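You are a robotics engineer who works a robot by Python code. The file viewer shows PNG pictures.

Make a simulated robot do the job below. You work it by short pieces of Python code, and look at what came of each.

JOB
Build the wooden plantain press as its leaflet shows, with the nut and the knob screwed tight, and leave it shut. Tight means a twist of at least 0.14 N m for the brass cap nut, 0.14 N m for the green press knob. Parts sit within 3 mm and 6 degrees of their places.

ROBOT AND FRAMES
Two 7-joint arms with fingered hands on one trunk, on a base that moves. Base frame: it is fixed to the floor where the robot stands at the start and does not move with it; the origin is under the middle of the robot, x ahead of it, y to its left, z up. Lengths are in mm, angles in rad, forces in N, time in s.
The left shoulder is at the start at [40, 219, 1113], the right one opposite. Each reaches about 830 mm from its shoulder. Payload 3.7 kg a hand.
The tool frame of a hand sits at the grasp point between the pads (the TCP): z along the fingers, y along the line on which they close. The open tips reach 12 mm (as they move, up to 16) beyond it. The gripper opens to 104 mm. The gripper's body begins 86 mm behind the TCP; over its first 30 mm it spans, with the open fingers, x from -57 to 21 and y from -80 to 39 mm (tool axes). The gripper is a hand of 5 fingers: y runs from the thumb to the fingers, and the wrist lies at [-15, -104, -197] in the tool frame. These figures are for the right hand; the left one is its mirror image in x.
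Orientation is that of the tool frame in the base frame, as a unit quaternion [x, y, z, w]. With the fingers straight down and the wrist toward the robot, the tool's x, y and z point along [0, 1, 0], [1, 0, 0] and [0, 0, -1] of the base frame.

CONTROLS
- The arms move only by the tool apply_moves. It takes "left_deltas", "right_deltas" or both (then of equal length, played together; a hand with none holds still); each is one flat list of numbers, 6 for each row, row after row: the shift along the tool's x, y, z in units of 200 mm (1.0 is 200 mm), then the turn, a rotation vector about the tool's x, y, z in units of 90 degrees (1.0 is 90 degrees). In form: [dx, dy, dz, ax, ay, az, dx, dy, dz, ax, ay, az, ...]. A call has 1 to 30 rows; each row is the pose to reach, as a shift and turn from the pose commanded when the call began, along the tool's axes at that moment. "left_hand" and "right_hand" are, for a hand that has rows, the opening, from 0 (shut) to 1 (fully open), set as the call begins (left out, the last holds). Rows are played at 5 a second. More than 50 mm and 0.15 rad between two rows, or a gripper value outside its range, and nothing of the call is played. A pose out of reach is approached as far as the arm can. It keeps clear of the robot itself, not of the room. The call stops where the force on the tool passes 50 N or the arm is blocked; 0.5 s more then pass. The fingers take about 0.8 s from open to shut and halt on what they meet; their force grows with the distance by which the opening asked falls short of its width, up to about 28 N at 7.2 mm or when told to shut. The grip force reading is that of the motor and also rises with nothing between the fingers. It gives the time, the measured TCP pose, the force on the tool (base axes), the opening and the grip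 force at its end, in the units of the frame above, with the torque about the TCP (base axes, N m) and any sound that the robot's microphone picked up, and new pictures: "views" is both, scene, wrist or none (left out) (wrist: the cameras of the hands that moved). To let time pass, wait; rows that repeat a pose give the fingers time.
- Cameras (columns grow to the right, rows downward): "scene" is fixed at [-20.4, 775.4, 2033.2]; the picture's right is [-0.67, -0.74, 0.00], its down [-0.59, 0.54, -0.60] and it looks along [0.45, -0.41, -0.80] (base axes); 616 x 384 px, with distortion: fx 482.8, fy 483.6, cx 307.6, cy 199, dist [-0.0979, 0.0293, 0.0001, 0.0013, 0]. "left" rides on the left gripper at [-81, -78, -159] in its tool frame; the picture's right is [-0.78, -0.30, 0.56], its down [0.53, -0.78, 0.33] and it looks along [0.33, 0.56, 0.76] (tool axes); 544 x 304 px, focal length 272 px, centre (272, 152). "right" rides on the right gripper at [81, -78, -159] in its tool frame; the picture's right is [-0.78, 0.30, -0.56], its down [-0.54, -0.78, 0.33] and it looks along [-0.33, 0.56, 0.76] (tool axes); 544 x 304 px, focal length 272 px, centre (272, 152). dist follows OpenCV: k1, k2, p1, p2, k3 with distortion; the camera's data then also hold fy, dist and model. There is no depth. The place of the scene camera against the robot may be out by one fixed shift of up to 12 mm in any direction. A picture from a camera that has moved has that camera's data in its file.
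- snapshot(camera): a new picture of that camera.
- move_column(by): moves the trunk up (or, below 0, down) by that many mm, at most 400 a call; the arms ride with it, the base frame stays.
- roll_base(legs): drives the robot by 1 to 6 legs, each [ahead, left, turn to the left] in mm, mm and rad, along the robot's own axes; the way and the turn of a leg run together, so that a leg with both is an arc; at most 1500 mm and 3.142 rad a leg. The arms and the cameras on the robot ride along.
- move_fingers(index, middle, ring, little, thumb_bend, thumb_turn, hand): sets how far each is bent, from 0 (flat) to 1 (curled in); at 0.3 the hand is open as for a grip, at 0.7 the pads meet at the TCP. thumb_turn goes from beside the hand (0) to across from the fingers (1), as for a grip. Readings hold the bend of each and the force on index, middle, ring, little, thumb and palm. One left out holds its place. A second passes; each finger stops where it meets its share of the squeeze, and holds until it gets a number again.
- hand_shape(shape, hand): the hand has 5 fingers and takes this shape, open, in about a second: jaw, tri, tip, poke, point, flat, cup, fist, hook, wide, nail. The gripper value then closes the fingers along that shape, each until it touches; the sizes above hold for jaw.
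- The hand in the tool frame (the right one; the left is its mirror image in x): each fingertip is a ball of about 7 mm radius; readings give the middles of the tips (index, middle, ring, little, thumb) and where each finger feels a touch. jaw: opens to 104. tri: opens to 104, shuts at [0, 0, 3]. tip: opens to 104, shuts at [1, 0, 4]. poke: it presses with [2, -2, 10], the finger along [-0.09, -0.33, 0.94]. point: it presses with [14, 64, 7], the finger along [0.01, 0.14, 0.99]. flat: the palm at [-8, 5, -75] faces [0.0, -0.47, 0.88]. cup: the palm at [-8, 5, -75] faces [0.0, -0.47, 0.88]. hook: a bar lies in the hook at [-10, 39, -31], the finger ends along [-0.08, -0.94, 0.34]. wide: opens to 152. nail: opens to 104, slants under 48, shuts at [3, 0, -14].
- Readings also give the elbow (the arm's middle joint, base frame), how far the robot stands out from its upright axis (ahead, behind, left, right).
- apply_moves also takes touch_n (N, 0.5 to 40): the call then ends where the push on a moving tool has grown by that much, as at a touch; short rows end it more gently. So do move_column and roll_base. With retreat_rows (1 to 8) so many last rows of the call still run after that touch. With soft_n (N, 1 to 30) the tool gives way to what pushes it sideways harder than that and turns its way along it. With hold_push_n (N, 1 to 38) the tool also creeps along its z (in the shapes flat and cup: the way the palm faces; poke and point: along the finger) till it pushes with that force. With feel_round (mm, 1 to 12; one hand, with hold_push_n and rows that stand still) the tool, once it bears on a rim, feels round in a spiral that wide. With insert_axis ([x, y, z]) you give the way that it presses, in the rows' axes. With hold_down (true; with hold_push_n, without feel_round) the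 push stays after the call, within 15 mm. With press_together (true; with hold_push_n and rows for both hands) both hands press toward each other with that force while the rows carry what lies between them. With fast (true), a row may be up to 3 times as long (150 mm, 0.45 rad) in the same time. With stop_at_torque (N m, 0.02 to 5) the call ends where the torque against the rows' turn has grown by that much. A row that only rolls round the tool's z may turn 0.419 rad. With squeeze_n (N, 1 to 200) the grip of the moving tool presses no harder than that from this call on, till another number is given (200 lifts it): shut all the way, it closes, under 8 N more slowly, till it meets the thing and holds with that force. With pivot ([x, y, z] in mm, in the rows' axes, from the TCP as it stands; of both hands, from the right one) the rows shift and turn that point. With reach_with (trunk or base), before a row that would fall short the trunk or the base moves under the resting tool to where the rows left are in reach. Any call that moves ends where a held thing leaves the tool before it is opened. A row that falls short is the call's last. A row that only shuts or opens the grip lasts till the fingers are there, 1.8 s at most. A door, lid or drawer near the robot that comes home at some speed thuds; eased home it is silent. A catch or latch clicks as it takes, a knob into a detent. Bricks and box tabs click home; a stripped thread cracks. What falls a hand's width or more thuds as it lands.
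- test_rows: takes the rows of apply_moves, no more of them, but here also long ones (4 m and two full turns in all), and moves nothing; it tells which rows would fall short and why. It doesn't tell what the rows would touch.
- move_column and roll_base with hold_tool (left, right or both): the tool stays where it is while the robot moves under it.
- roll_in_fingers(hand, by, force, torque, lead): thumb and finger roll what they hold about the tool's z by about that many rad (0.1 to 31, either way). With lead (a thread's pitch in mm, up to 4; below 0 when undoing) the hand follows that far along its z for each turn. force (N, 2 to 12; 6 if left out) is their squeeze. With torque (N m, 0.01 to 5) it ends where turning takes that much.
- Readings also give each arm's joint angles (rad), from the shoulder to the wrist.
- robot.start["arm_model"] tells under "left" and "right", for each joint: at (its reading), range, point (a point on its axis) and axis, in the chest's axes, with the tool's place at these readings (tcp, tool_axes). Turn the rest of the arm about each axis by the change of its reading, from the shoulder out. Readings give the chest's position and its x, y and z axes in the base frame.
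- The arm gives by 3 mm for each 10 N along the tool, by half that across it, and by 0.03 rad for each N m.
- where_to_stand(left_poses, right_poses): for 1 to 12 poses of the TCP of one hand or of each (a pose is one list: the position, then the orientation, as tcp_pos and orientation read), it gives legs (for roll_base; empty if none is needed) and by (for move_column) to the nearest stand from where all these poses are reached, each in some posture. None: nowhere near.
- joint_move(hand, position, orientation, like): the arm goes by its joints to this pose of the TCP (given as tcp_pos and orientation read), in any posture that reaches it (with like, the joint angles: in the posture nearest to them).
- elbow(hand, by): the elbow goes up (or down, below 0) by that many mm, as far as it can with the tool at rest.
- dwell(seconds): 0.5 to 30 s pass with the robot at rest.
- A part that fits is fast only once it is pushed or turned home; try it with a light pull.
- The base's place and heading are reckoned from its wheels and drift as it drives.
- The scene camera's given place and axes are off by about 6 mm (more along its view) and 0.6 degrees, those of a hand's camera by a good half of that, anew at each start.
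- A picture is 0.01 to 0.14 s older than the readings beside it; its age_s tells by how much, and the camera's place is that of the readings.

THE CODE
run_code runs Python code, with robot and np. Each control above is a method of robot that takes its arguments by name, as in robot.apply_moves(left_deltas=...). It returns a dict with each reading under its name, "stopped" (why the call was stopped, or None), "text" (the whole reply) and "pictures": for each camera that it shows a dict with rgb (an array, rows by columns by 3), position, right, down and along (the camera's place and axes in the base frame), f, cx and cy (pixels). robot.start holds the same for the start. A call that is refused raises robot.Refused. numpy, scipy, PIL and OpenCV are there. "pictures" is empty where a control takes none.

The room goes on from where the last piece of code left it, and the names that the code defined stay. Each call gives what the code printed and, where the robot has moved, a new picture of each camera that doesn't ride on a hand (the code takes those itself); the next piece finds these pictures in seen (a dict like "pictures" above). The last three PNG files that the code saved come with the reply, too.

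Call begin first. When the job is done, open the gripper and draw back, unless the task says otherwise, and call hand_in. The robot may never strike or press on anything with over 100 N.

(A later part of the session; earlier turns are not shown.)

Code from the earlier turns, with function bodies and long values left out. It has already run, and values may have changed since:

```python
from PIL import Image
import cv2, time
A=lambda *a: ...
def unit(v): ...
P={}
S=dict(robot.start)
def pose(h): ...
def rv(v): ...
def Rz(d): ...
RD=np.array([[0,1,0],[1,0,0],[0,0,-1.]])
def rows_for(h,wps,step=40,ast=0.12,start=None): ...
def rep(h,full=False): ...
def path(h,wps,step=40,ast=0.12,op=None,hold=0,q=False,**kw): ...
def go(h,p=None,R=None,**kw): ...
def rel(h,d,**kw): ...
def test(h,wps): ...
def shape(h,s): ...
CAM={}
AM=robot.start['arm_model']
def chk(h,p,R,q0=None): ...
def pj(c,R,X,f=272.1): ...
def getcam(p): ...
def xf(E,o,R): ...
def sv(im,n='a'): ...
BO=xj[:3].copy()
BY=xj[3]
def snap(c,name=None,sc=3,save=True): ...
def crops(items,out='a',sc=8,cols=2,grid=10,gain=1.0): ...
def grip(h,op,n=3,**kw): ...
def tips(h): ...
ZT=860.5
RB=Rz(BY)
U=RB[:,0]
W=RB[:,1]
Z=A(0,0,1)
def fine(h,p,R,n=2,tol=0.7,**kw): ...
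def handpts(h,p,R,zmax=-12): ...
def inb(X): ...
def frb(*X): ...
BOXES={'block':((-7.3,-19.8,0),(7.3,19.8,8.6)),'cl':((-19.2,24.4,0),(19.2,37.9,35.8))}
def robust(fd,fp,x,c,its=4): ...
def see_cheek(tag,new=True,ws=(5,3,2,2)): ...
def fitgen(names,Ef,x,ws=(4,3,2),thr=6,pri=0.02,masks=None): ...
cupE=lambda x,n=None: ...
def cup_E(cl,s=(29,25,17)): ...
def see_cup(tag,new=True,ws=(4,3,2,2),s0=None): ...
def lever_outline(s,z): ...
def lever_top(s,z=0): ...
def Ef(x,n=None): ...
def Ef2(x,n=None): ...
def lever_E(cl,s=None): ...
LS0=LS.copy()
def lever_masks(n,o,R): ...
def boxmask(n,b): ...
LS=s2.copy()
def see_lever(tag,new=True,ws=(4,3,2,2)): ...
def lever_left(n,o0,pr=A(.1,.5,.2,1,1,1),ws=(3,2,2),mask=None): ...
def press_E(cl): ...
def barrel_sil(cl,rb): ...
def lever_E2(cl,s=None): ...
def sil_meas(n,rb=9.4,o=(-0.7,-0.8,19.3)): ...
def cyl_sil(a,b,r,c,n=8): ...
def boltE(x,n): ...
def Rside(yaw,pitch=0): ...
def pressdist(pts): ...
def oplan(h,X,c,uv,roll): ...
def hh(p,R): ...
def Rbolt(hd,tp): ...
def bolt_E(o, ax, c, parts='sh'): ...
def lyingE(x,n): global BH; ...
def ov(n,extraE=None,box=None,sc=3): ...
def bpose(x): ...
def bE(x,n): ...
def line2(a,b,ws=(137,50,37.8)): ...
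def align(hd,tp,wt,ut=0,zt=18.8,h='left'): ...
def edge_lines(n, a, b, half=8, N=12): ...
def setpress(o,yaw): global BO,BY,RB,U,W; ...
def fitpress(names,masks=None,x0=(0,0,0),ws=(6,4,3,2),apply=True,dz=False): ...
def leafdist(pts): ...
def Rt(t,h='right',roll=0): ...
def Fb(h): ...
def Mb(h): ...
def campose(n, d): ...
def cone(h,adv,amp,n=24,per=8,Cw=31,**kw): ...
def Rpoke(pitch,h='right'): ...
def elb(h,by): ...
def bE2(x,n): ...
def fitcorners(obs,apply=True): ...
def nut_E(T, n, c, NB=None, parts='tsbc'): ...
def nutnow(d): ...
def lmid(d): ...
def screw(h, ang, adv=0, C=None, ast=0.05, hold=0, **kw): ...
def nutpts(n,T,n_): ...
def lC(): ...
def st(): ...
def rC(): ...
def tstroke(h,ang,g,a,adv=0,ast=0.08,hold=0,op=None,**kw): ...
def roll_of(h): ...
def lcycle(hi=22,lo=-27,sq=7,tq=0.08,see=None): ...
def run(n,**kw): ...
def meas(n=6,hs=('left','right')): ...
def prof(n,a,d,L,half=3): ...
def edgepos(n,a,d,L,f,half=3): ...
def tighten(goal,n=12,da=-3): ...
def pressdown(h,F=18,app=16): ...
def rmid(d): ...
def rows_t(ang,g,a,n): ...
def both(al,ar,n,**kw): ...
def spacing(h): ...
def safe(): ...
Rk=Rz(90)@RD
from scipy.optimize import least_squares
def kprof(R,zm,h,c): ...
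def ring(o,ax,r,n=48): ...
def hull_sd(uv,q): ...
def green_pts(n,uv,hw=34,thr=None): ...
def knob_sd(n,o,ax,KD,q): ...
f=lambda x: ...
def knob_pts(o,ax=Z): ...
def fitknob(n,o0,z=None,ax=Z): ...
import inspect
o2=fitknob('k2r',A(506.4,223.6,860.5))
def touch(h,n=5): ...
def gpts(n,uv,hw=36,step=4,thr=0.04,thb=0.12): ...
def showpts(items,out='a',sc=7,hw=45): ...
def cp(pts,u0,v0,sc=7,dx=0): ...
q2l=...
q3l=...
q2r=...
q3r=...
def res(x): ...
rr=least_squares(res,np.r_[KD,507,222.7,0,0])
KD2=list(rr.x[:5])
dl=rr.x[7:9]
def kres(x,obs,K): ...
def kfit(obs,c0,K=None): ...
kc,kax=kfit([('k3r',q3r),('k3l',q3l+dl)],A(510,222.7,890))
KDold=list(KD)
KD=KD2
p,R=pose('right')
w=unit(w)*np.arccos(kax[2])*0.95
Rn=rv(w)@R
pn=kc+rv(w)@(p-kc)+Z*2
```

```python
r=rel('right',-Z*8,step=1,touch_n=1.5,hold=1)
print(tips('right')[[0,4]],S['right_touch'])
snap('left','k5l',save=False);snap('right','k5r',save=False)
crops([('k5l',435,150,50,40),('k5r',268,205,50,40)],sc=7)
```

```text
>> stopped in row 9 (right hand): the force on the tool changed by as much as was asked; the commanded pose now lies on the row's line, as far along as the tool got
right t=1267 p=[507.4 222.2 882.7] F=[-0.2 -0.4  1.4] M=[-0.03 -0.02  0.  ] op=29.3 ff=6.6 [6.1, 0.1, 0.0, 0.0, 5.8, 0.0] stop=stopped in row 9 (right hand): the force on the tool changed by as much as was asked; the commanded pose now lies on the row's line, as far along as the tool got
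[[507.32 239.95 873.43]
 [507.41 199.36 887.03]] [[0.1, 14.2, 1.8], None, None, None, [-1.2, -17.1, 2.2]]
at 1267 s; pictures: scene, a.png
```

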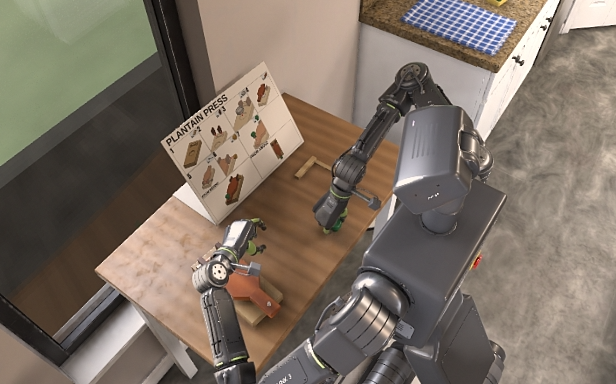

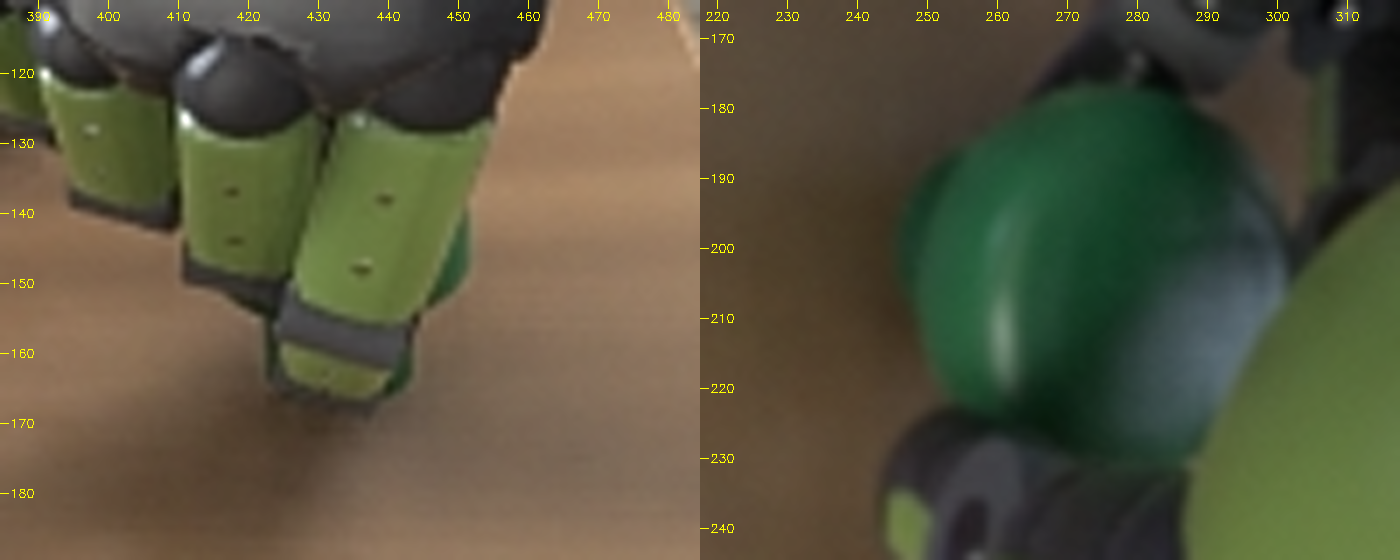

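```python
grip('right',0.38,n=3);grip('right',0.46,n=3);rep('right');print(tips('right')[[0,4]])
snap('right','k6r',save=False)
p,R=pose('right')
rel('right',Z*3,step=2,op=0.52,hold=1)
go('right',A(510,221.5,890.5),Rk,ast=0.06,hold=1)
snap('left','k7l',save=False);snap('right','k7r',save=False)
KD=KDold;o3=fitknob('k7r',A(510,221.5,ZT));print(o3)
crops([('k6r',268,205,50,40),('k7l',435,150,50,40),('k7r',268,205,50,40,knob_pts(o3))],sc=7)
```

```text
right t=1270 p=[507.5 222.1 882.6] F=[-0.2  0.   0. ] M=[0.   0.01 0.01] op=47.1 ff=0.1 [0.1, 0.0, 0.1, 0.0, 0.0, 0.0] stop=None
[[508.58 249.71 869.17]
 [507.68 190.29 890.7 ]]
right t=1271 p=[507.1 221.5 884.9] F=[-0.1 -0.6  0.7] M=[ 0.02 -0.02  0.02] op=52.9 ff=0.1 [0.0, 0.0, 0.0, 0.0, 0.0, 0.0] stop=None
right t=1272 p=[510.2 220.3 891. ] F=[ 0.6  0.3 -0.8] M=[0.05 0.01 0.01] op=53.2 ff=0.0 [0.1, 0.0, 0.0, 0.0, 0.1, 0.0] stop=None
[509.66 220.91 860.5 ]
at 1272 s; pictures: scene, a.png
```

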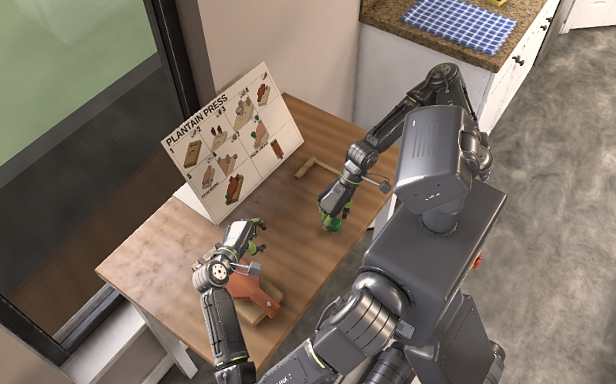

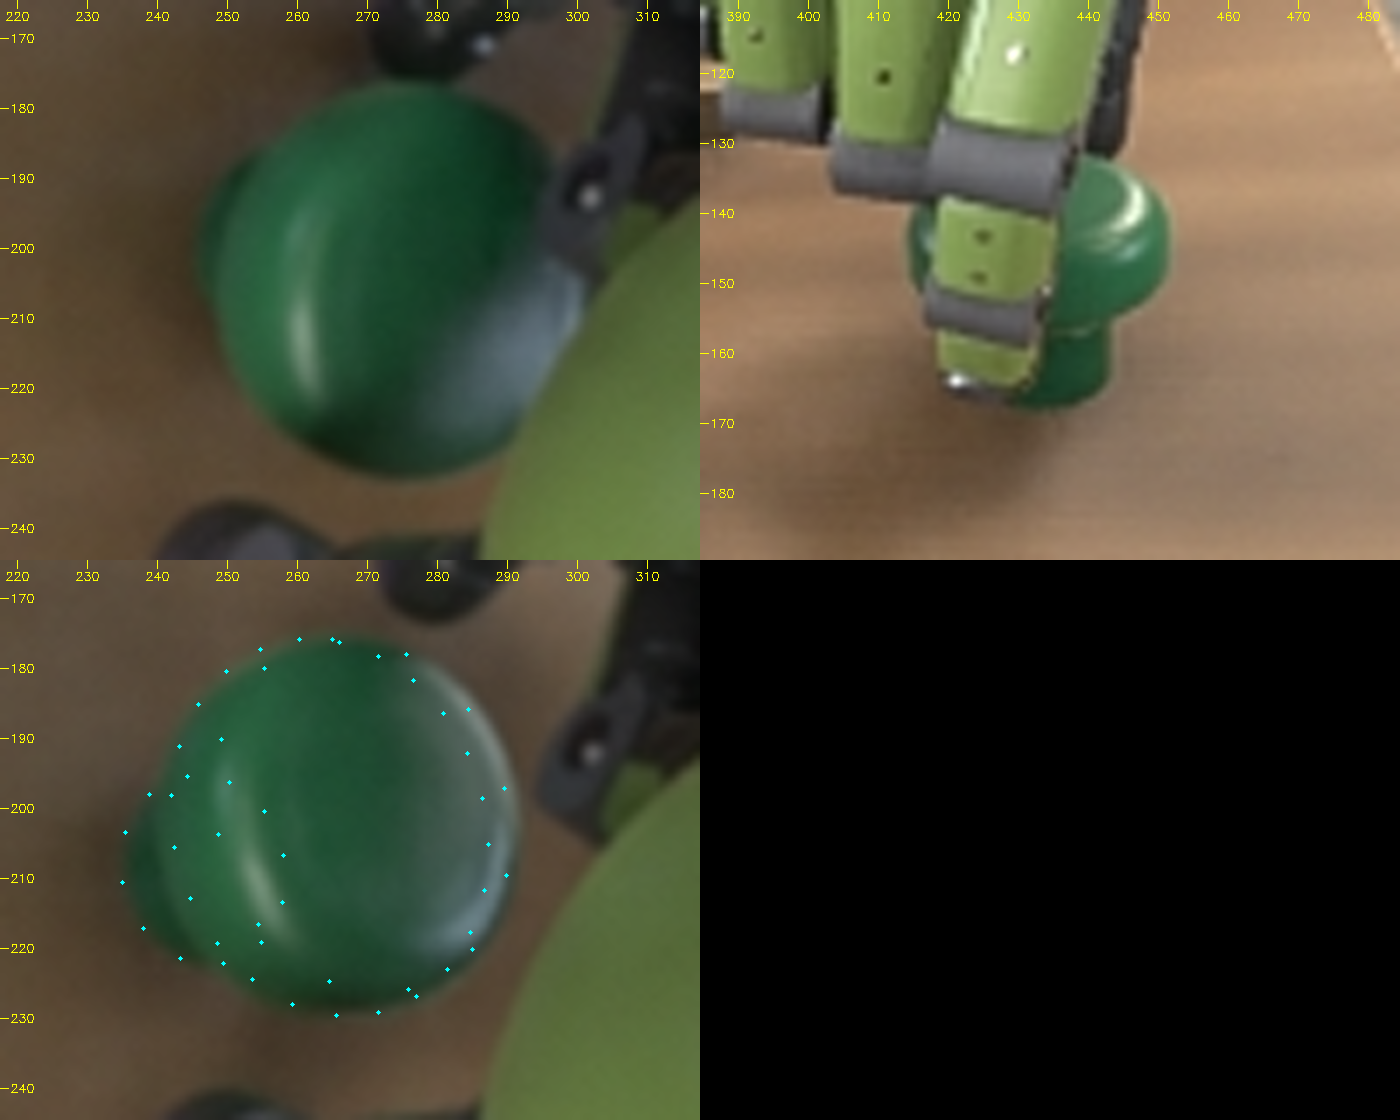

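```python
grip('right',0.46,n=3)
fine('right',A(510.2,221.6,889.7),Rk,n=3,tol=0.6)
r=grip('right',0.0,n=6,squeeze_n=7);rep('right')
touch('right',3);print(tips('right')[[0,4]])
snap('left','k8l',save=False);snap('right','k8r',save=False)
o4=fitknob('k8r',o3);print(o4)
crops([('k8l',435,150,50,40),('k8r',268,205,50,40,knob_pts(o4))],sc=7)
```

```text
right t=1275 p=[510.7 222.4 888.9] F=[0.3 0.1 0.2] M=[ 0.02 -0.03 -0.03] op=47.7 ff=0.0 [0.0, 0.0, 0.0, 0.0, 0.1, 0.0] stop=None
right t=1277 p=[510.5 222.3 889. ] F=[0.1 0.8 1.3] M=[ 0.02  0.02 -0.03] op=32.5 ff=7.1 [5.9, 0.1, 0.0, 0.0, 5.9, 0.1] stop=None
touch [[-0.1, 18.1, 5.0], [-0.1, -19.1, 4.2]] sd [[0.5, 0.2, 0.5], [0.2, 0.3, 0.4]] rel [[0.0, -4.9, 0.6], [0.3, 5.9, 1.2]] spacing 48.0 [6.0, 0.1, 0.0, 0.1, 6.1, 0.0]
[[510.57 245.42 884.69]
 [510.96 197.41 885.9 ]]
[511.66 221.48 860.5 ]
at 1279 s; pictures: scene, a.png
```

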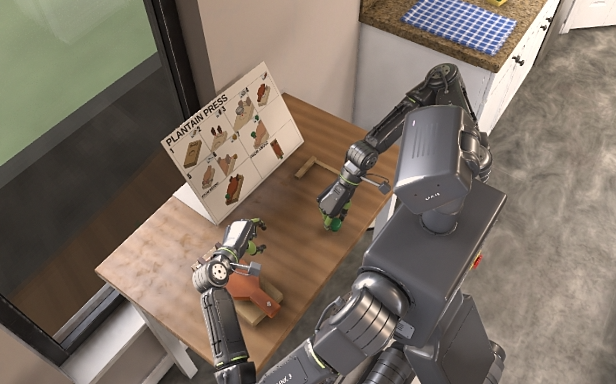

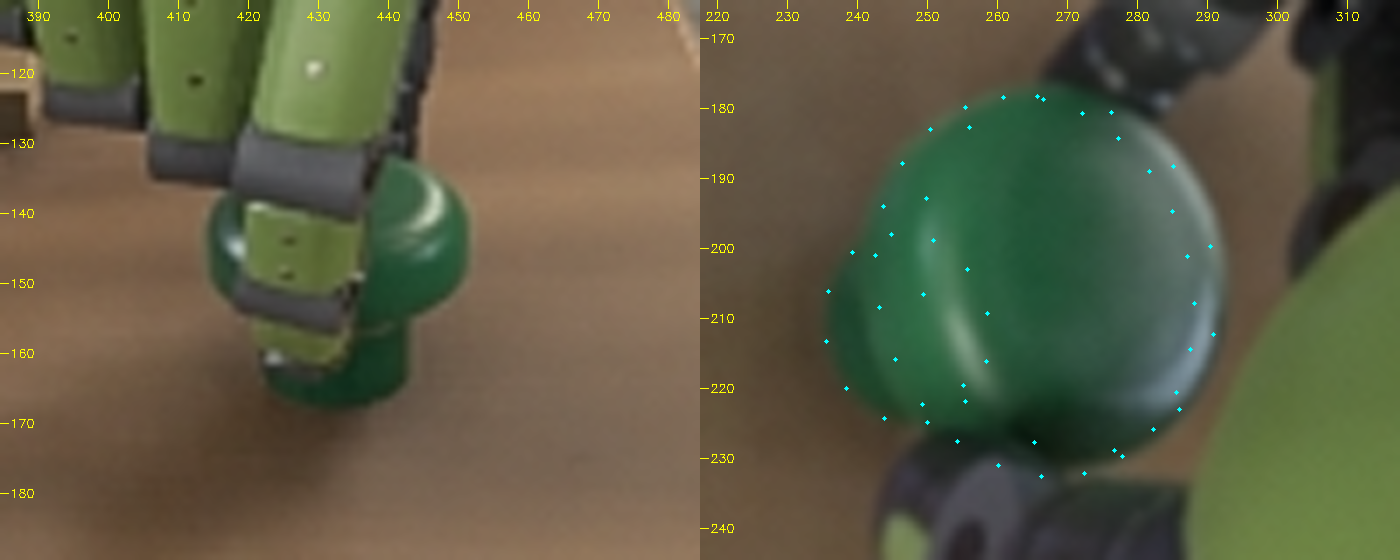

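```python
pG,RG=pose('right');tG=tips('right')[[0,4]]
rel('right',Z*15,step=3,hold=2)
touch('right',2)
snap('left','k9l',save=False);snap('right','k9r',save=False)
go('right',None,Rz(50)@RD,ast=0.08,hold=1)
snap('left','k10l',save=False);snap('right','k10r',save=False)
touch('right',2)
crops([('k9l',435,135,50,40),('k9r',268,205,50,40),('k10l',435,135,50,40),('k10r',268,205,50,40)],sc=7)
```

```text
right t=1281 p=[508.9 222.9 903.7] F=[ 0.   1.3 -0.4] M=[-0.03  0.01  0.01] op=32.5 ff=6.7 [5.7, 0.1, 0.0, 0.0, 5.9, 0.0] stop=None
touch [[-1.5, 17.8, 4.8], [0.2, -18.9, 4.4]] sd [[0.0, 0.1, 0.1], [0.5, 0.0, 0.1]] rel [[-1.4, -5.2, 0.4], [0.6, 6.1, 1.4]] spacing 48.0 [5.8, 0.0, 0.0, 0.0, 5.9, 0.0]
right t=1284 p=[510.8 222.8 903. ] F=[ 0.4 -0.7 -0.2] M=[0. 0. 0.] op=32.5 ff=6.8 [5.8, 0.0, 0.0, 0.0, 5.8, 0.0] stop=None
touch [[-0.8, 18.0, 5.1], [0.0, -19.2, 3.8]] sd [[0.0, 0.1, 0.1], [0.2, 0.2, 0.1]] rel [[-0.8, -4.9, 0.7], [0.4, 5.8, 0.8]] spacing 48.0 [5.8, 0.0, 0.0, 0.1, 5.7, 0.1]
at 1285 s; pictures: scene, a.png
```

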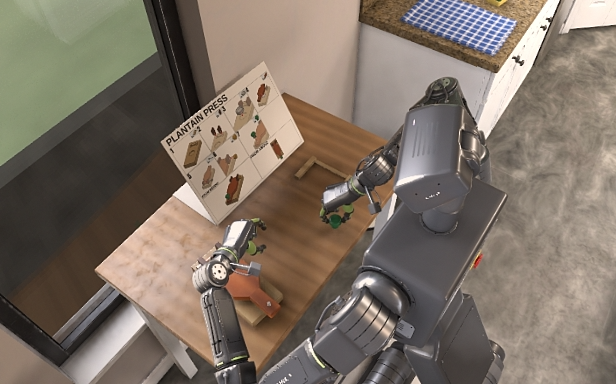

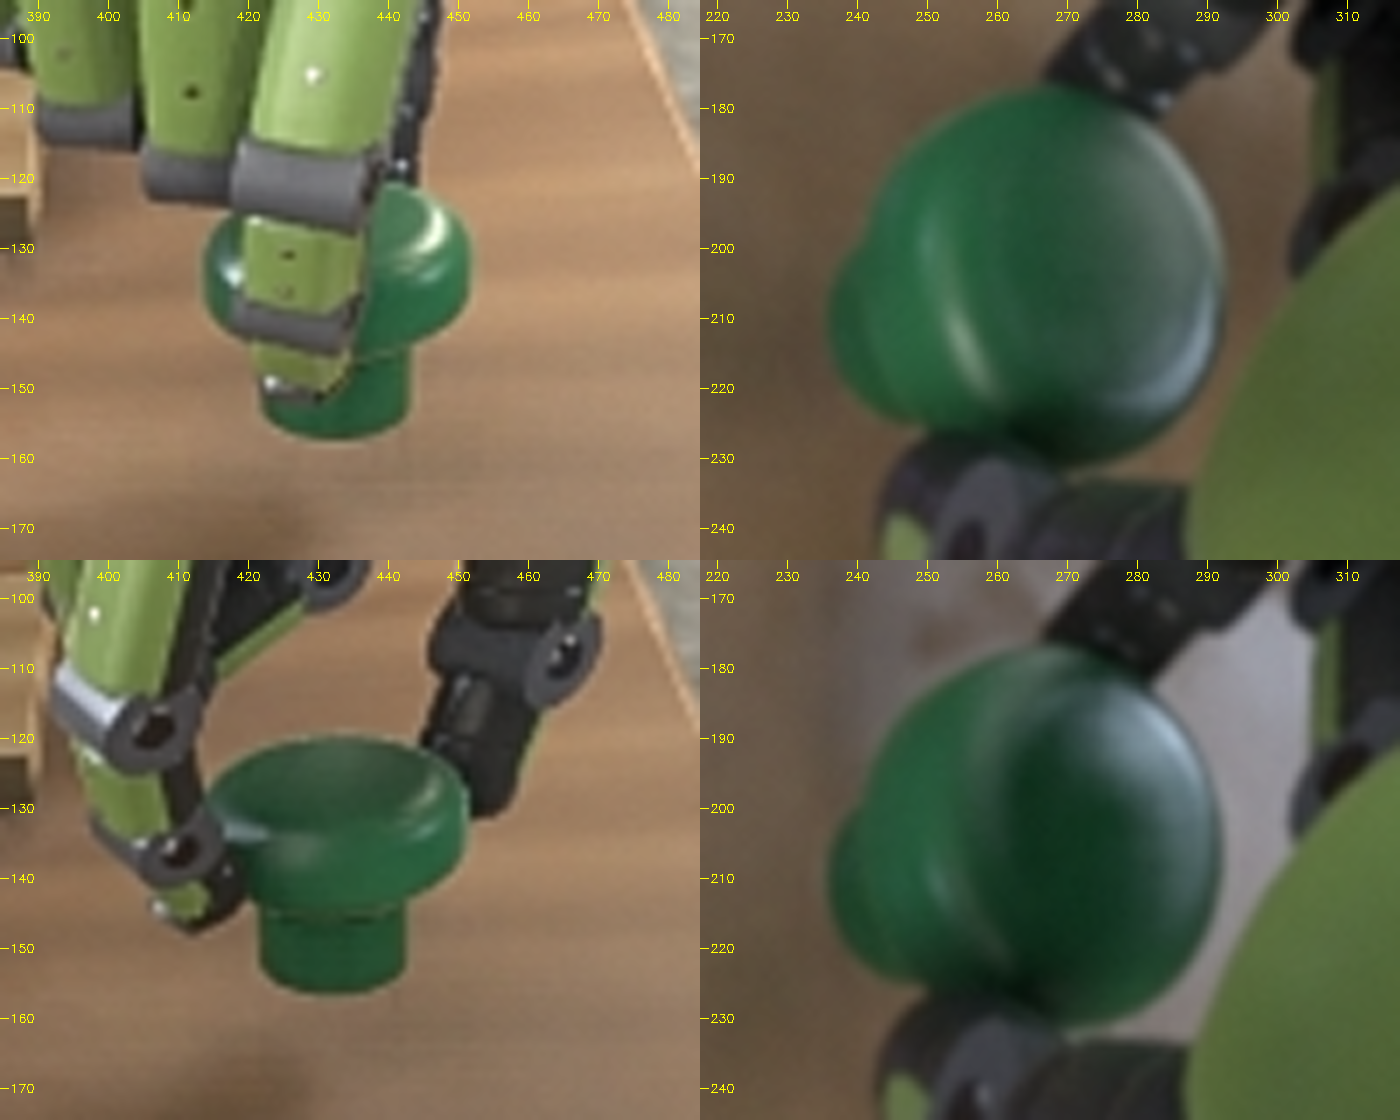

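```python
print(LS,LS0,BOXES)
print(A(lever_outline(LS,0)).round(1))
print(BO,BY)
```

```text
[  24.1   -31.09  -50.55   45.15 -129.59 -160.61   17.31 -235.29    9.45    9.27    5.11] [  23.3  -29.9  -49.8   45.  -129.  -158.4   17.3 -232.5    9.     9.3    4.6] {'block': ((-7.3, -19.8, 0), (7.3, 19.8, 8.6)), 'cl': ((-19.2, 24.3, 0.7), (19.2, 37.8, 36.5)), 'cr': ((-19.2, -37.8, 0.7), (19.2, -24.3, 36.5)), 'lt': ((-32, -24, 8.6), (10, 24, 28.5)), 'lb': ((-132, -46, 8.6), (-48, 46, 28.5)), 'lb2': ((-162, -34, 8.6), (-36, 34, 28.5)), 'lh': ((-237, -18, 8.6), (-150, 18, 28.5)), 'cup': ((-120, -29, 0), (-61, 29, 8.6))}
[[  -4.    24.1    0. ]
 [ -31.1   24.1    0. ]
 [ -50.5   45.1    0. ]
 [-129.6   45.1    0. ]
 [-160.6   17.3    0. ]
 [-235.3   17.3    0. ]
 [-235.3  -17.3    0. ]
 [-160.6  -17.3    0. ]
 [-129.6  -45.1    0. ]
 [ -50.5  -45.1    0. ]
 [ -31.1  -24.1    0. ]
 [  -4.   -24.1    0. ]]
[641.64 554.84 889.34] 6.26800818089827
at 1285 s; pictures: none, as the robot has not moved
```

```python
STUD=A(-211,0,34)
def Rl(yaw,pitch):
    # left hand, tool z pitched 'pitch' below the horizon, pointing along heading yaw (press frame), y up/forward
    a=np.radians(yaw);t=np.radians(pitch);hd=U*np.cos(a)+W*np.sin(a)
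    z=hd*np.cos(t)-Z*np.sin(t);y=hd*np.sin(t)+Z*np.cos(t);return np.stack([np.cross(y,z),y,z],1)
PK=A(-2,-2,10)
def campix(h,p,R,X):
    c=p+R@CAM[h][0];return pj(c,R@CAM[h][1],X)[0],c
rp=np.vstack([handpts('right',frb(-211,0,58),Rz(a)@RD) for a in (40,60,80,100,120)])
for yaw in (-90,-75,-60):
  for pitch in (35,45,55):
    R=Rl(yaw,pitch);p=frb(-85,10,29)-R@PK
    uv,c=campix('left',p,R,frb(*STUD));hp=handpts('left',p,R)
    print(yaw,pitch,'uv',uv.round(),'cam',inb(c).round(),'wrist',inb(hp[-2]).round(),'gap %.0f'%np.linalg.norm(hp[:,None]-rp[None],axis=2).min())
    chk('left',p,R)
```

```text
-90 35 uv [448.  96.] cam [-166.  191.   63.] wrist [-68. 238.  64.] gap 50
  chk [557. 563. 926.] e 0.000 q [ 0.46  0.52 -0.15  1.06  2.13 -1.81 -1.62] m 0.20 elb [277. 677. 986.] wr [548. 785. 953.]
-90 45 uv [447.  94.] cam [-166.  182.   94.] wrist [-68. 228. 103.] gap 49
  chk [557. 561. 927.] e 0.000 q [ 0.46  0.61 -0.24  1.21  2.09 -1.69 -1.55] m 0.32 elb [266. 697. 998.] wr [549. 775. 992.]
-90 55 uv [446.  92.] cam [-166.  168.  123.] wrist [-68. 212. 140.] gap 49
  chk [558. 560. 928.] e 0.000 q [ 0.5   0.7  -0.35  1.35  2.03 -1.59 -1.48] m 0.42 elb [ 261.  718. 1016.] wr [ 551.  759. 1029.]
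-75 35 uv [466.  97.] cam [-210.  164.   63.] wrist [-128.  235.   64.] gap 49
  chk [555. 563. 926.] e 0.000 q [ 0.22  0.49  0.07  1.34  2.07 -1.57 -1.52] m 0.44 elb [219. 659. 956.] wr [489. 775. 953.]
-75 45 uv [471. 104.] cam [-207.  156.   94.] wrist [-125.  225.  103.] gap 50
  chk [556. 562. 927.] e 0.000 q [ 0.23  0.59 -0.03  1.47  2.   -1.47 -1.43] m 0.54 elb [211. 684. 972.] wr [492. 766. 992.]
-75 55 uv [476. 111.] cam [-204.  142.  123.] wrist [-121.  210.  140.] gap 49
  chk [556. 560. 928.] e 0.000 q [ 0.26  0.7  -0.15  1.58  1.94 -1.36 -1.32] m 0.64 elb [210. 711. 994.] wr [ 498.  751. 1029.]
-60 35 uv [470. 111.] cam [-245.  126.   63.] wrist [-184.  216.   64.] gap 40
  chk [554. 562. 926.] e 0.000 q [ 0.02  0.41  0.22  1.59  1.97 -1.34 -1.45] m 0.67 elb [169. 627. 935.] wr [435. 750. 953.]
-60 45 uv [484. 131.] cam [-241.  119.   94.] wrist [-180.  208.  103.] gap 38
  chk [554. 561. 927.] e 0.000 q [ 0.02  0.53  0.13  1.7   1.89 -1.23 -1.31] m 0.78 elb [161. 659. 953.] wr [440. 742. 992.]
-60 55 uv [496. 150.] cam [-234.  107.  123.] wrist [-171.  194.  140.] gap 40
  chk [555. 560. 928.] e 0.000 q [ 0.06  0.69 -0.01  1.79  1.8  -1.12 -1.15] m 0.72 elb [162. 699. 981.] wr [ 450.  729. 1029.]
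at 1285 s; pictures: none, as the robot has not moved
```

```python
RL=Rl(-75,42)
p,R=pose('left')
wps=[(p+Z*25-U*10,R),(frb(-90,50,125),RL)]
rows=rows_for('left',wps)
print([ (round(leafdist(handpts('left',a,b))),round(pressdist(handpts('left',a,b)))) for a,b in rows])
test('left',wps)
path('left',wps,step=25)
shape('left','poke');rep('left',True)
snap('left','s1l',save=False);sv(ov('s1l',xf(lever_E(inb(getcam('s1l')[0]))+A(0,0,19,0,0,0)[:lever_E(A(0,1,0)).shape[1]],BO,RB),sc=2.5 if False else 2))
```

```text
[(172, 50), (176, 54), (186, 59), (201, 64), (220, 75), (242, 87)]
every row is in reach
left fingertips at the last pose, as now bent (base frame): [[553.0, 577.0, 1030.0], [541.0, 633.0, 1043.0], [553.0, 646.0, 1046.0], [561.0, 657.0, 1049.0], [541.0, 609.0, 993.0]]
left t=1288 p=[ 545.4  597.  1015.6] F=[-0.6 -0.1  0.5] M=[-0.01  0.02 -0.02] op=34.5 ff=0.1 [0.1, 0.0, 0.0, 0.0, 0.0, 0.0] stop=None
left t=1289 p=[ 545.4  597.2 1015.5] F=[0.7 1.  0.4] M=[-0.01 -0.04  0.  ] op=0.0 ff=0.1 [0.1, 0.0, 0.0, 0.0, 0.0, 0.0] stop=None
  R cols [[0.933, 0.361, 0.003], [0.239, -0.624, 0.744], [0.27, -0.693, -0.668]] 
  q [0.279, 0.834, -0.077, 1.566, 2.286, -1.386, -1.335] elb [197.4, 739.1, 1020.4] 
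  tips [[-1.3, 8.6, 4.8], [9.3, -3.2, -41.6], [24.6, -7.8, -47.8], [38.0, -8.9, -57.0], [-9.7, 1.0, -39.4]]
at 1289 s; pictures: scene, a.png
```

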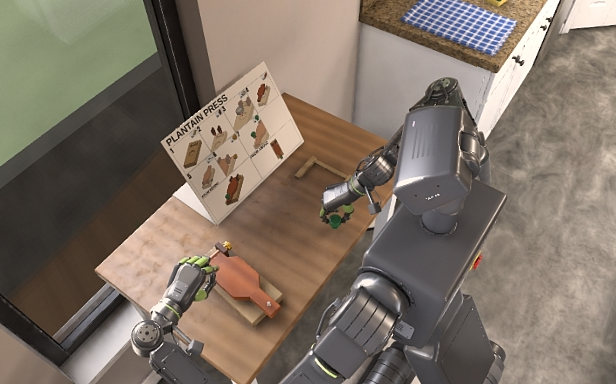

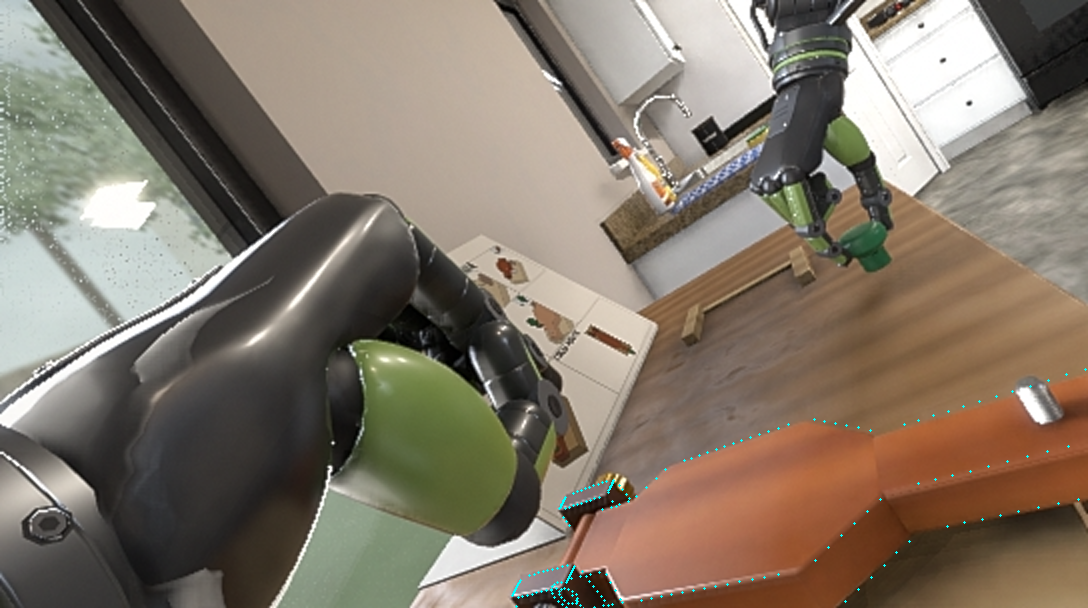

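```python
TB=A(S['left_fingertips'][0])
pL=frb(-88,12,28.5+7+18)-RL@TB
go('left',pL,RL,step=15,touch_n=3,hold=1);print(S['left_fingertips'],inb(tips('left')).round(1))
snap('left','s2l',save=False);snap('scene','s2s',save=False)
LE=lambda n: xf(lever_E(inb(getcam(n)[0]))+np.r_[0,0,19,np.zeros(lever_E(A(0,1,0)).shape[1]-3)],BO,RB)
sv(ov('s2l',LE('s2l'),sc=3))
sv(cv2.resize(P['s2s']['rgb'][200:384,100:400],None,fx=4,fy=4,interpolation=cv2.INTER_CUBIC),'b')
```

```text
left t=1293 p=[552.6 563.6 936.9] F=[-0.4  0.3  0.1] M=[ 0.    0.02 -0.02] op=0.0 ff=0.1 [0.0, 0.1, 0.0, 0.1, 0.1, 0.1] stop=None
[[-2.6, 0.4, 3.7], [9.6, -3.0, -46.9], [25.3, -6.2, -54.7], [37.5, -9.4, -61.8], [-5.4, -2.7, -40.6]] [[ -89.3   14.8   45.4]
 [ -87.8   56.5   76.7]
 [ -74.7   68.2   79.6]
 [ -64.8   78.5   82. ]
 [-101.1   47.9   72.7]]
at 1293 s; pictures: scene, a.png, b.png
```

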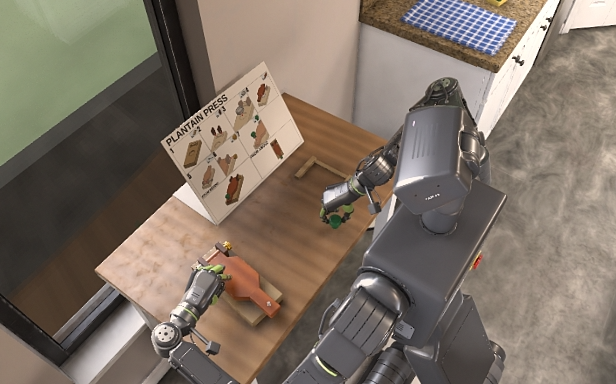

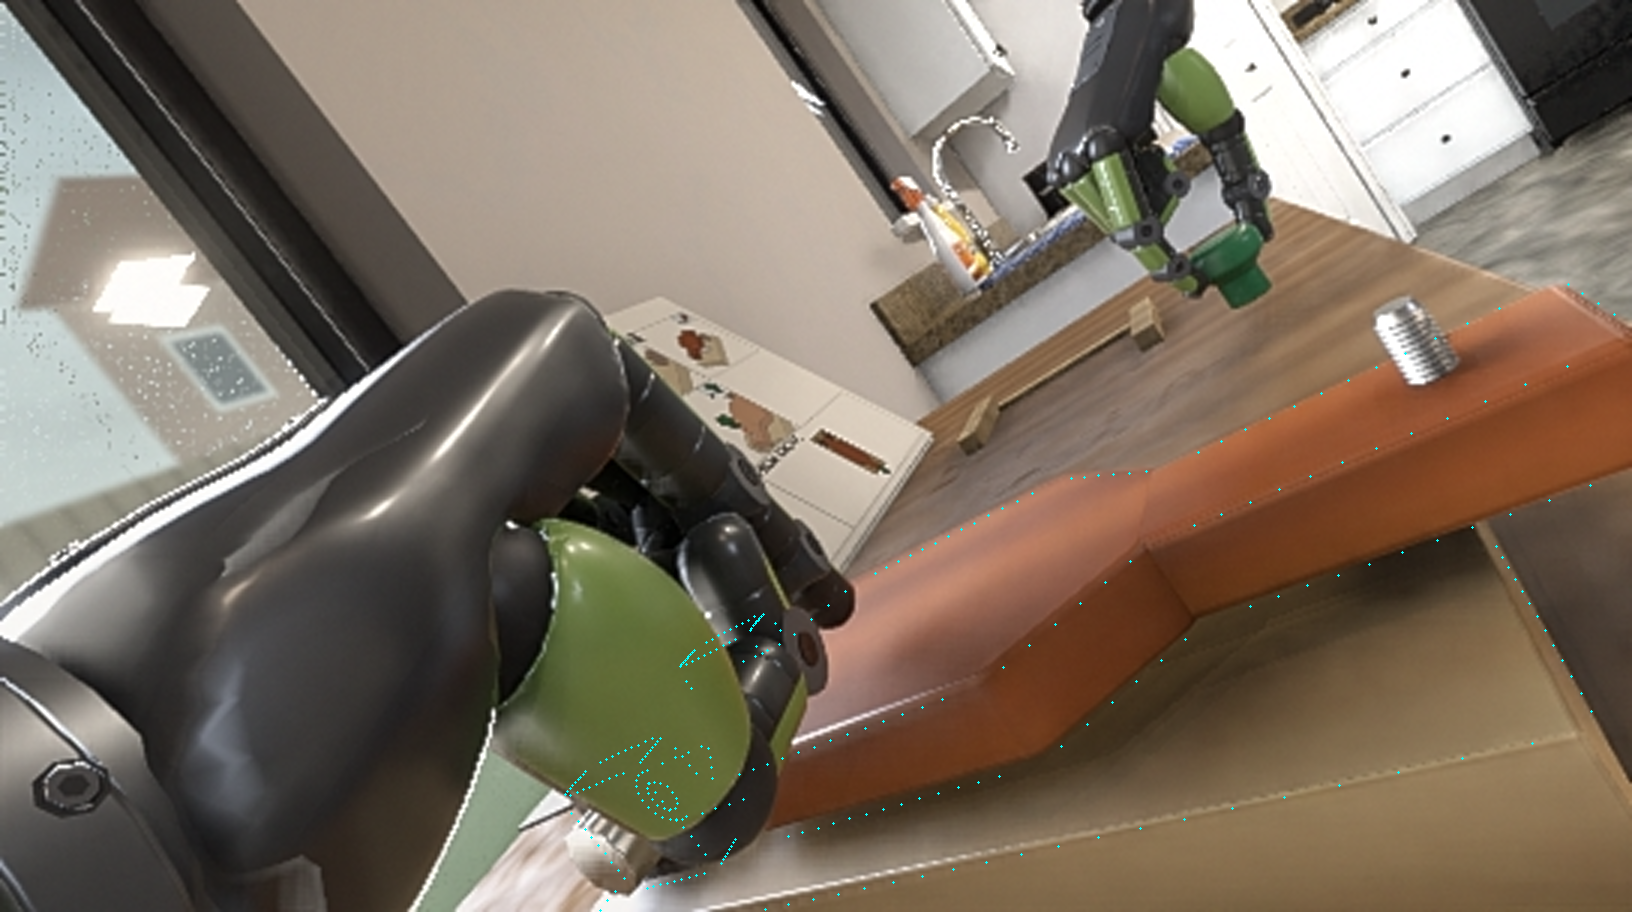

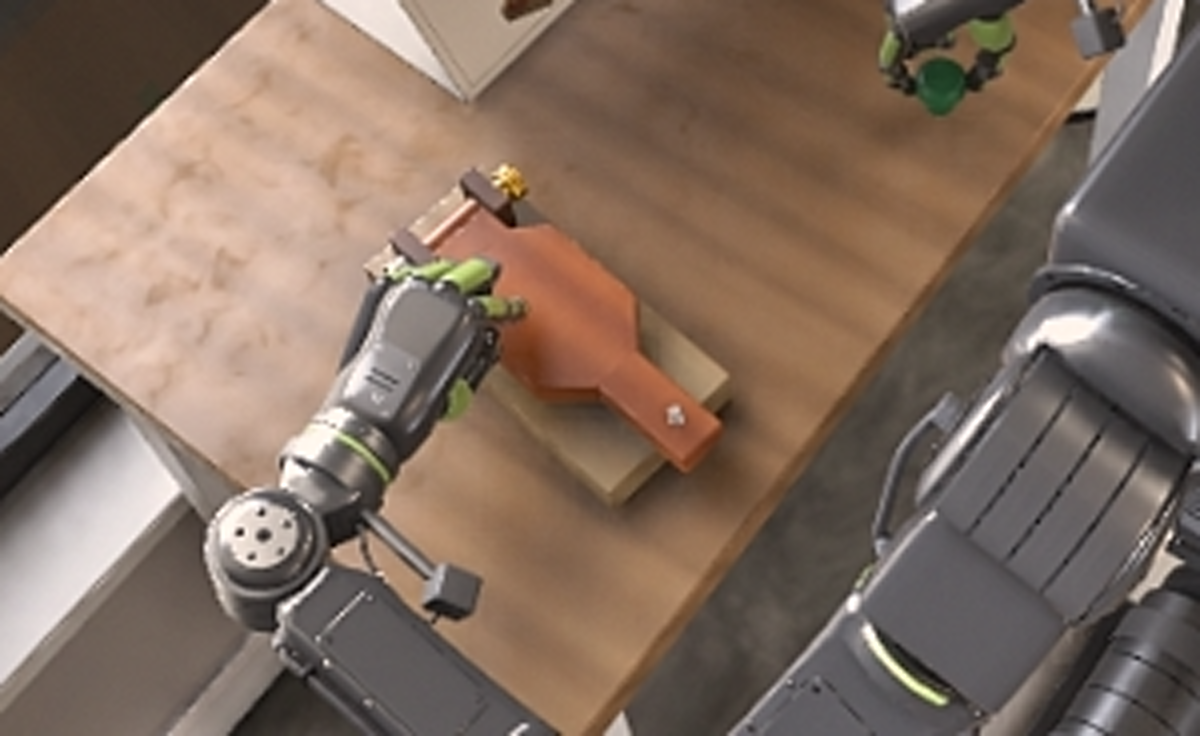

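```python
Rk6=Rz(65)@RD
sw=frb(-211,0,0);p,R=pose('right')
wps=[(A(p[0],p[1],990),R),(A(sw[0],sw[1],990),Rk6)]
r=test('right',wps)
if 'every row' in r['text']:
    path('right',wps,step=22,ast=0.08,hold=1)
    rep('right',True);touch('right',1)
    snap('left','s3l',save=False);snap('right','s3r',save=False)
    sv(np.vstack([ov('s3l',LE('s3l'),sc=2),ov('s3r',LE('s3r'),sc=2)]))
```

```text
right hand would fall short: row 1, 2 (row 1: joint 4 at its end (1 is at the shoulder); short by 67.0 mm and 0.0 rad; another posture of the arm reaches the last pose; with reach_with the robot looks for a place from which the rows are in reach)
right fingertips at the last pose, as now bent (base frame): [[441.0, 552.0, 988.0], [438.0, 526.0, 1051.0], [454.0, 516.0, 1058.0], [463.0, 511.0, 1063.0], [422.0, 508.0, 989.0]]
at 1293 s; pictures: scene
```

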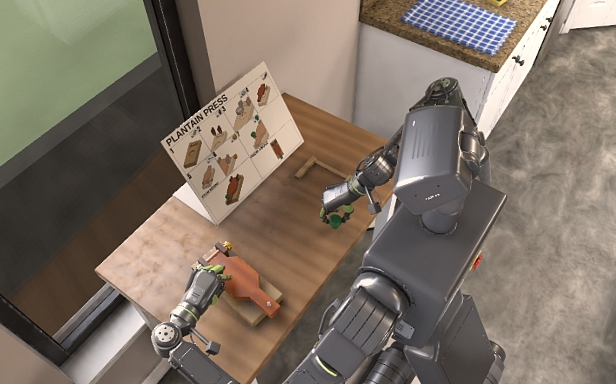

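```python
rep('right',True)
wps=[(A(515,240,915),Rz(80)@RD),(A(510,380,975),Rz(80)@RD),(A(sw[0],sw[1],990),Rk6)]
q=None
for a,b in rows_for('right',wps,step=50,ast=0.3): q=chk('right',a,b,q)
r=test('right',wps)
print(AM['right']['range'])
```

```text
right t=1293 p=[510.7 223.1 903. ] F=[-0.3 -0.4  0.1] M=[-0.01  0.01  0.04] op=32.0 ff=7.0 [6.3, 0.1, 0.1, 0.1, 6.2, 0.0] stop=None
  R cols [[-0.766, 0.643, -0.003], [0.643, 0.766, -0.003], [0.001, -0.004, -1.0]] 
  q [1.223, 1.037, -1.768, 2.487, 0.51, -1.033, 1.038] elb [478.9, -156.5, 1157.3] 
  tips [[1.3, 22.8, 4.0], [-8.0, -1.3, -59.0], [-26.3, -4.3, -66.4], [-37.1, -4.3, -71.0], [-1.5, -24.9, 3.8]]
  chk [513. 232. 909.] e 0.000 q [ 0.84  1.03 -1.27  2.42  0.8  -1.02  0.47] m 0.10 elb [ 452. -161. 1105.] wr [ 482.  131. 1106.]
  chk [515. 240. 915.] e 0.000 q [ 0.8   0.99 -1.15  2.33  1.09 -1.02  0.05] m 0.19 elb [ 455. -153. 1094.] wr [ 512.  135. 1112.]
  chk [514. 275. 930.] e 0.000 q [ 0.87  0.86 -1.17  2.31  1.05 -1.11  0.15] m 0.20 elb [ 481. -119. 1084.] wr [ 510.  170. 1127.]
  chk [512. 310. 945.] e 0.000 q [ 0.99  0.74 -1.24  2.28  1.03 -1.15  0.26] m 0.23 elb [ 510.  -84. 1089.] wr [ 509.  204. 1142.]
  chk [511. 345. 960.] e 0.000 q [ 1.1   0.62 -1.31  2.23  1.04 -1.17  0.36] m 0.29 elb [ 535.  -48. 1103.] wr [ 508.  239. 1157.]
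  chk [510. 380. 975.] e 0.000 q [ 1.2   0.51 -1.36  2.16  1.05 -1.17  0.44] m 0.35 elb [ 555.  -10. 1121.] wr [ 507.  274. 1172.]
  chk [490. 418. 979.] e 0.000 q [ 1.27  0.36 -1.44  2.13  0.96 -1.21  0.65] m 0.38 elb [ 567.   36. 1132.] wr [ 480.  313. 1176.]
  chk [471. 456. 982.] e 0.000 q [ 1.33  0.21 -1.5   2.08  0.9  -1.25  0.84] m 0.44 elb [ 572.   85. 1146.] wr [ 454.  352. 1180.]
  chk [451. 494. 986.] e 0.000 q [ 1.38  0.06 -1.55  2.    0.87 -1.28  0.99] m 0.46 elb [ 568.  134. 1161.] wr [ 427.  391. 1184.]
  chk [432. 532. 990.] e 0.000 q [ 1.42 -0.1  -1.58  1.89  0.86 -1.32  1.12] m 0.30 elb [ 556.  182. 1173.] wr [ 401.  431. 1187.]
every row is in reach
right fingertips at the last pose, as now bent (base frame): [[441.0, 552.0, 988.0], [438.0, 526.0, 1051.0], [454.0, 516.0, 1058.0], [463.0, 511.0, 1063.0], [422.0, 508.0, 989.0]]
[[-1.15192, 2.96706], [-0.40143, 2.56563], [-2.56563, 2.56563], [0.03491, 2.51327], [-2.86234, 2.86234], [-2.00713, 2.00713], [-3.00197, 3.00197]]
at 1293 s; pictures: scene
```

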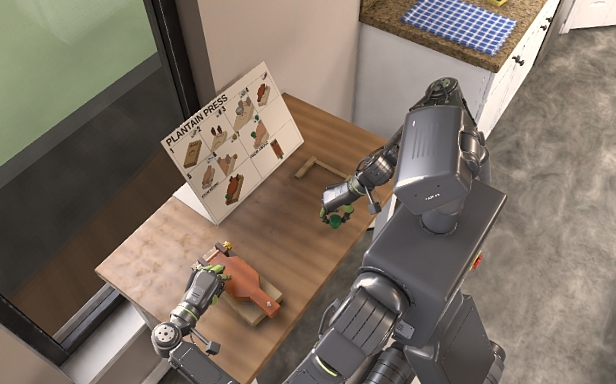

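```python
path('right',wps,step=20,ast=0.08,hold=1)
rep('right',True);touch('right',1)
snap('left','s3l',save=False);snap('right','s3r',save=False)
sv(np.vstack([ov('s3l',LE('s3l'),sc=2),ov('s3r',LE('s3r'),sc=2)]))
```

```text
right t=1298 p=[430.1 531.5 992.6] F=[-0.1  0.6 -0.4] M=[-0.02 -0.02  0.01] op=32.0 ff=7.4 [6.1, 0.1, 0.0, 0.1, 6.2, 0.0] stop=None
right t=1298 p=[430.1 531.5 992.6] F=[-0.1  0.6 -0.4] M=[-0.02 -0.02  0.01] op=32.0 ff=7.4 [6.1, 0.1, 0.0, 0.1, 6.2, 0.0] stop=None
  R cols [[-0.906, 0.424, 0.002], [0.424, 0.906, -0.0], [-0.002, 0.0, -1.0]] 
  q [1.487, -0.089, -1.613, 1.909, 0.89, -1.274, 1.168] elb [558.5, 180.2, 1192.6] 
  tips [[1.3, 22.8, 4.0], [-8.0, -1.3, -59.0], [-26.3, -4.3, -66.4], [-37.1, -4.3, -71.0], [0.7, -25.3, 3.1]]
touch [[-0.3, 18.0, 4.7], [1.0, -18.0, 3.9]] sd [[0.0, 0.0, 0.0], [0.0, 0.0, 0.0]] rel [[-1.6, -4.8, 0.7], [0.3, 7.3, 0.8]] spacing 48.1 [6.1, 0.1, 0.0, 0.1, 6.2, 0.0]
at 1299 s; pictures: scene, a.png
```

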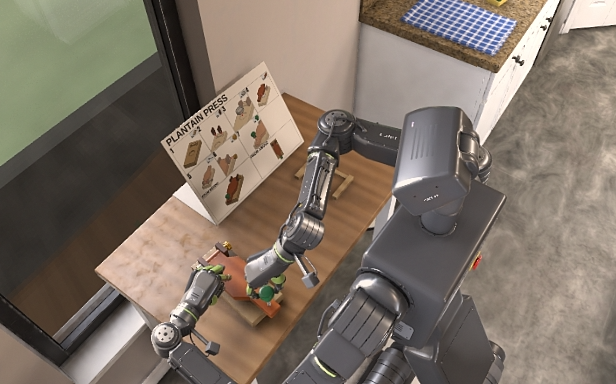

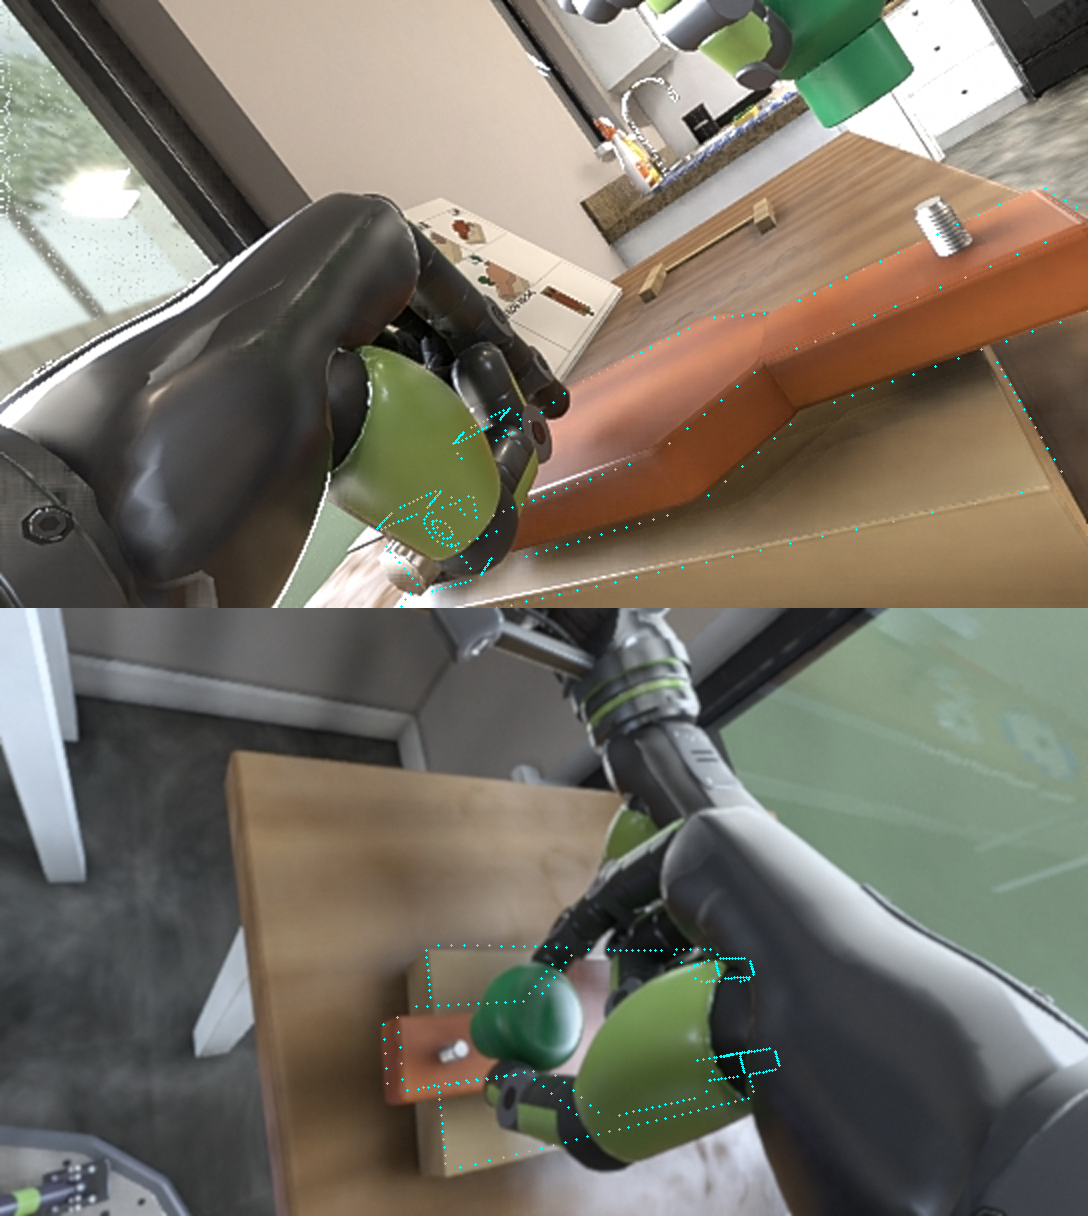

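```python
r=rel('left',-Z*14-W*4,step=1.5,touch_n=2.5);print(inb(tips('left')[0]),Fb('left'))
for i in range(5):
    if Fb('left')[2]>5.5: break
    rel('left',-Z*1.2,step=0.6,hold=2,q=True);print(inb(tips('left')[0]).round(1),Fb('left'),S['left_fingertips'][0])
print(meas(2))
rel('right',-Z*20,step=4,hold=1)
snap('left','s4l',save=False);snap('right','s4r',save=False)
crops([('s4l',455,80,70,55),('s4r',255,210,70,55)],sc=6)
```

```text
>> stopped in row 10 (left hand): the force on the tool changed by as much as was asked; the commanded pose now lies on the row's line, as far along as the tool got
left t=1302 p=[551.3 559.7 925.5] F=[-0.3  0.2  0.8] M=[0.   0.   0.02] op=0.0 ff=0.0 [1.5, 0.0, 0.0, 0.0, 0.1, 0.0] stop=stopped in row 10 (left hand): the force on the tool changed by as much as was asked; the commanded pose now lies on the row's line, as far along as the tool got
[-90.53  11.66  35.02] [-0.3  0.2  0.8]
[-88.5  12.1  33.8] [-0.8 -0.1  2.2] [-2.2, 1.7, 2.3]
[-90.3  12.5  33.2] [ 1.6 -1.6  5.6] [-2.8, -1.5, 2.7]
{'left': array([ 0.4 , -2.31,  7.4 , -0.04,  0.01,  0.  ]), 'right': array([ 0.03, -0.15, -0.4 ,  0.  , -0.01, -0.03])}
right t=1307 p=[429.3 532.1 972.5] F=[-0.3  0.   0.3] M=[0.02 0.02 0.01] op=33.3 ff=7.0 [6.4, 0.0, 0.0, 0.1, 6.4, 0.0] stop=None
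at 1307 s; pictures: scene, a.png
```

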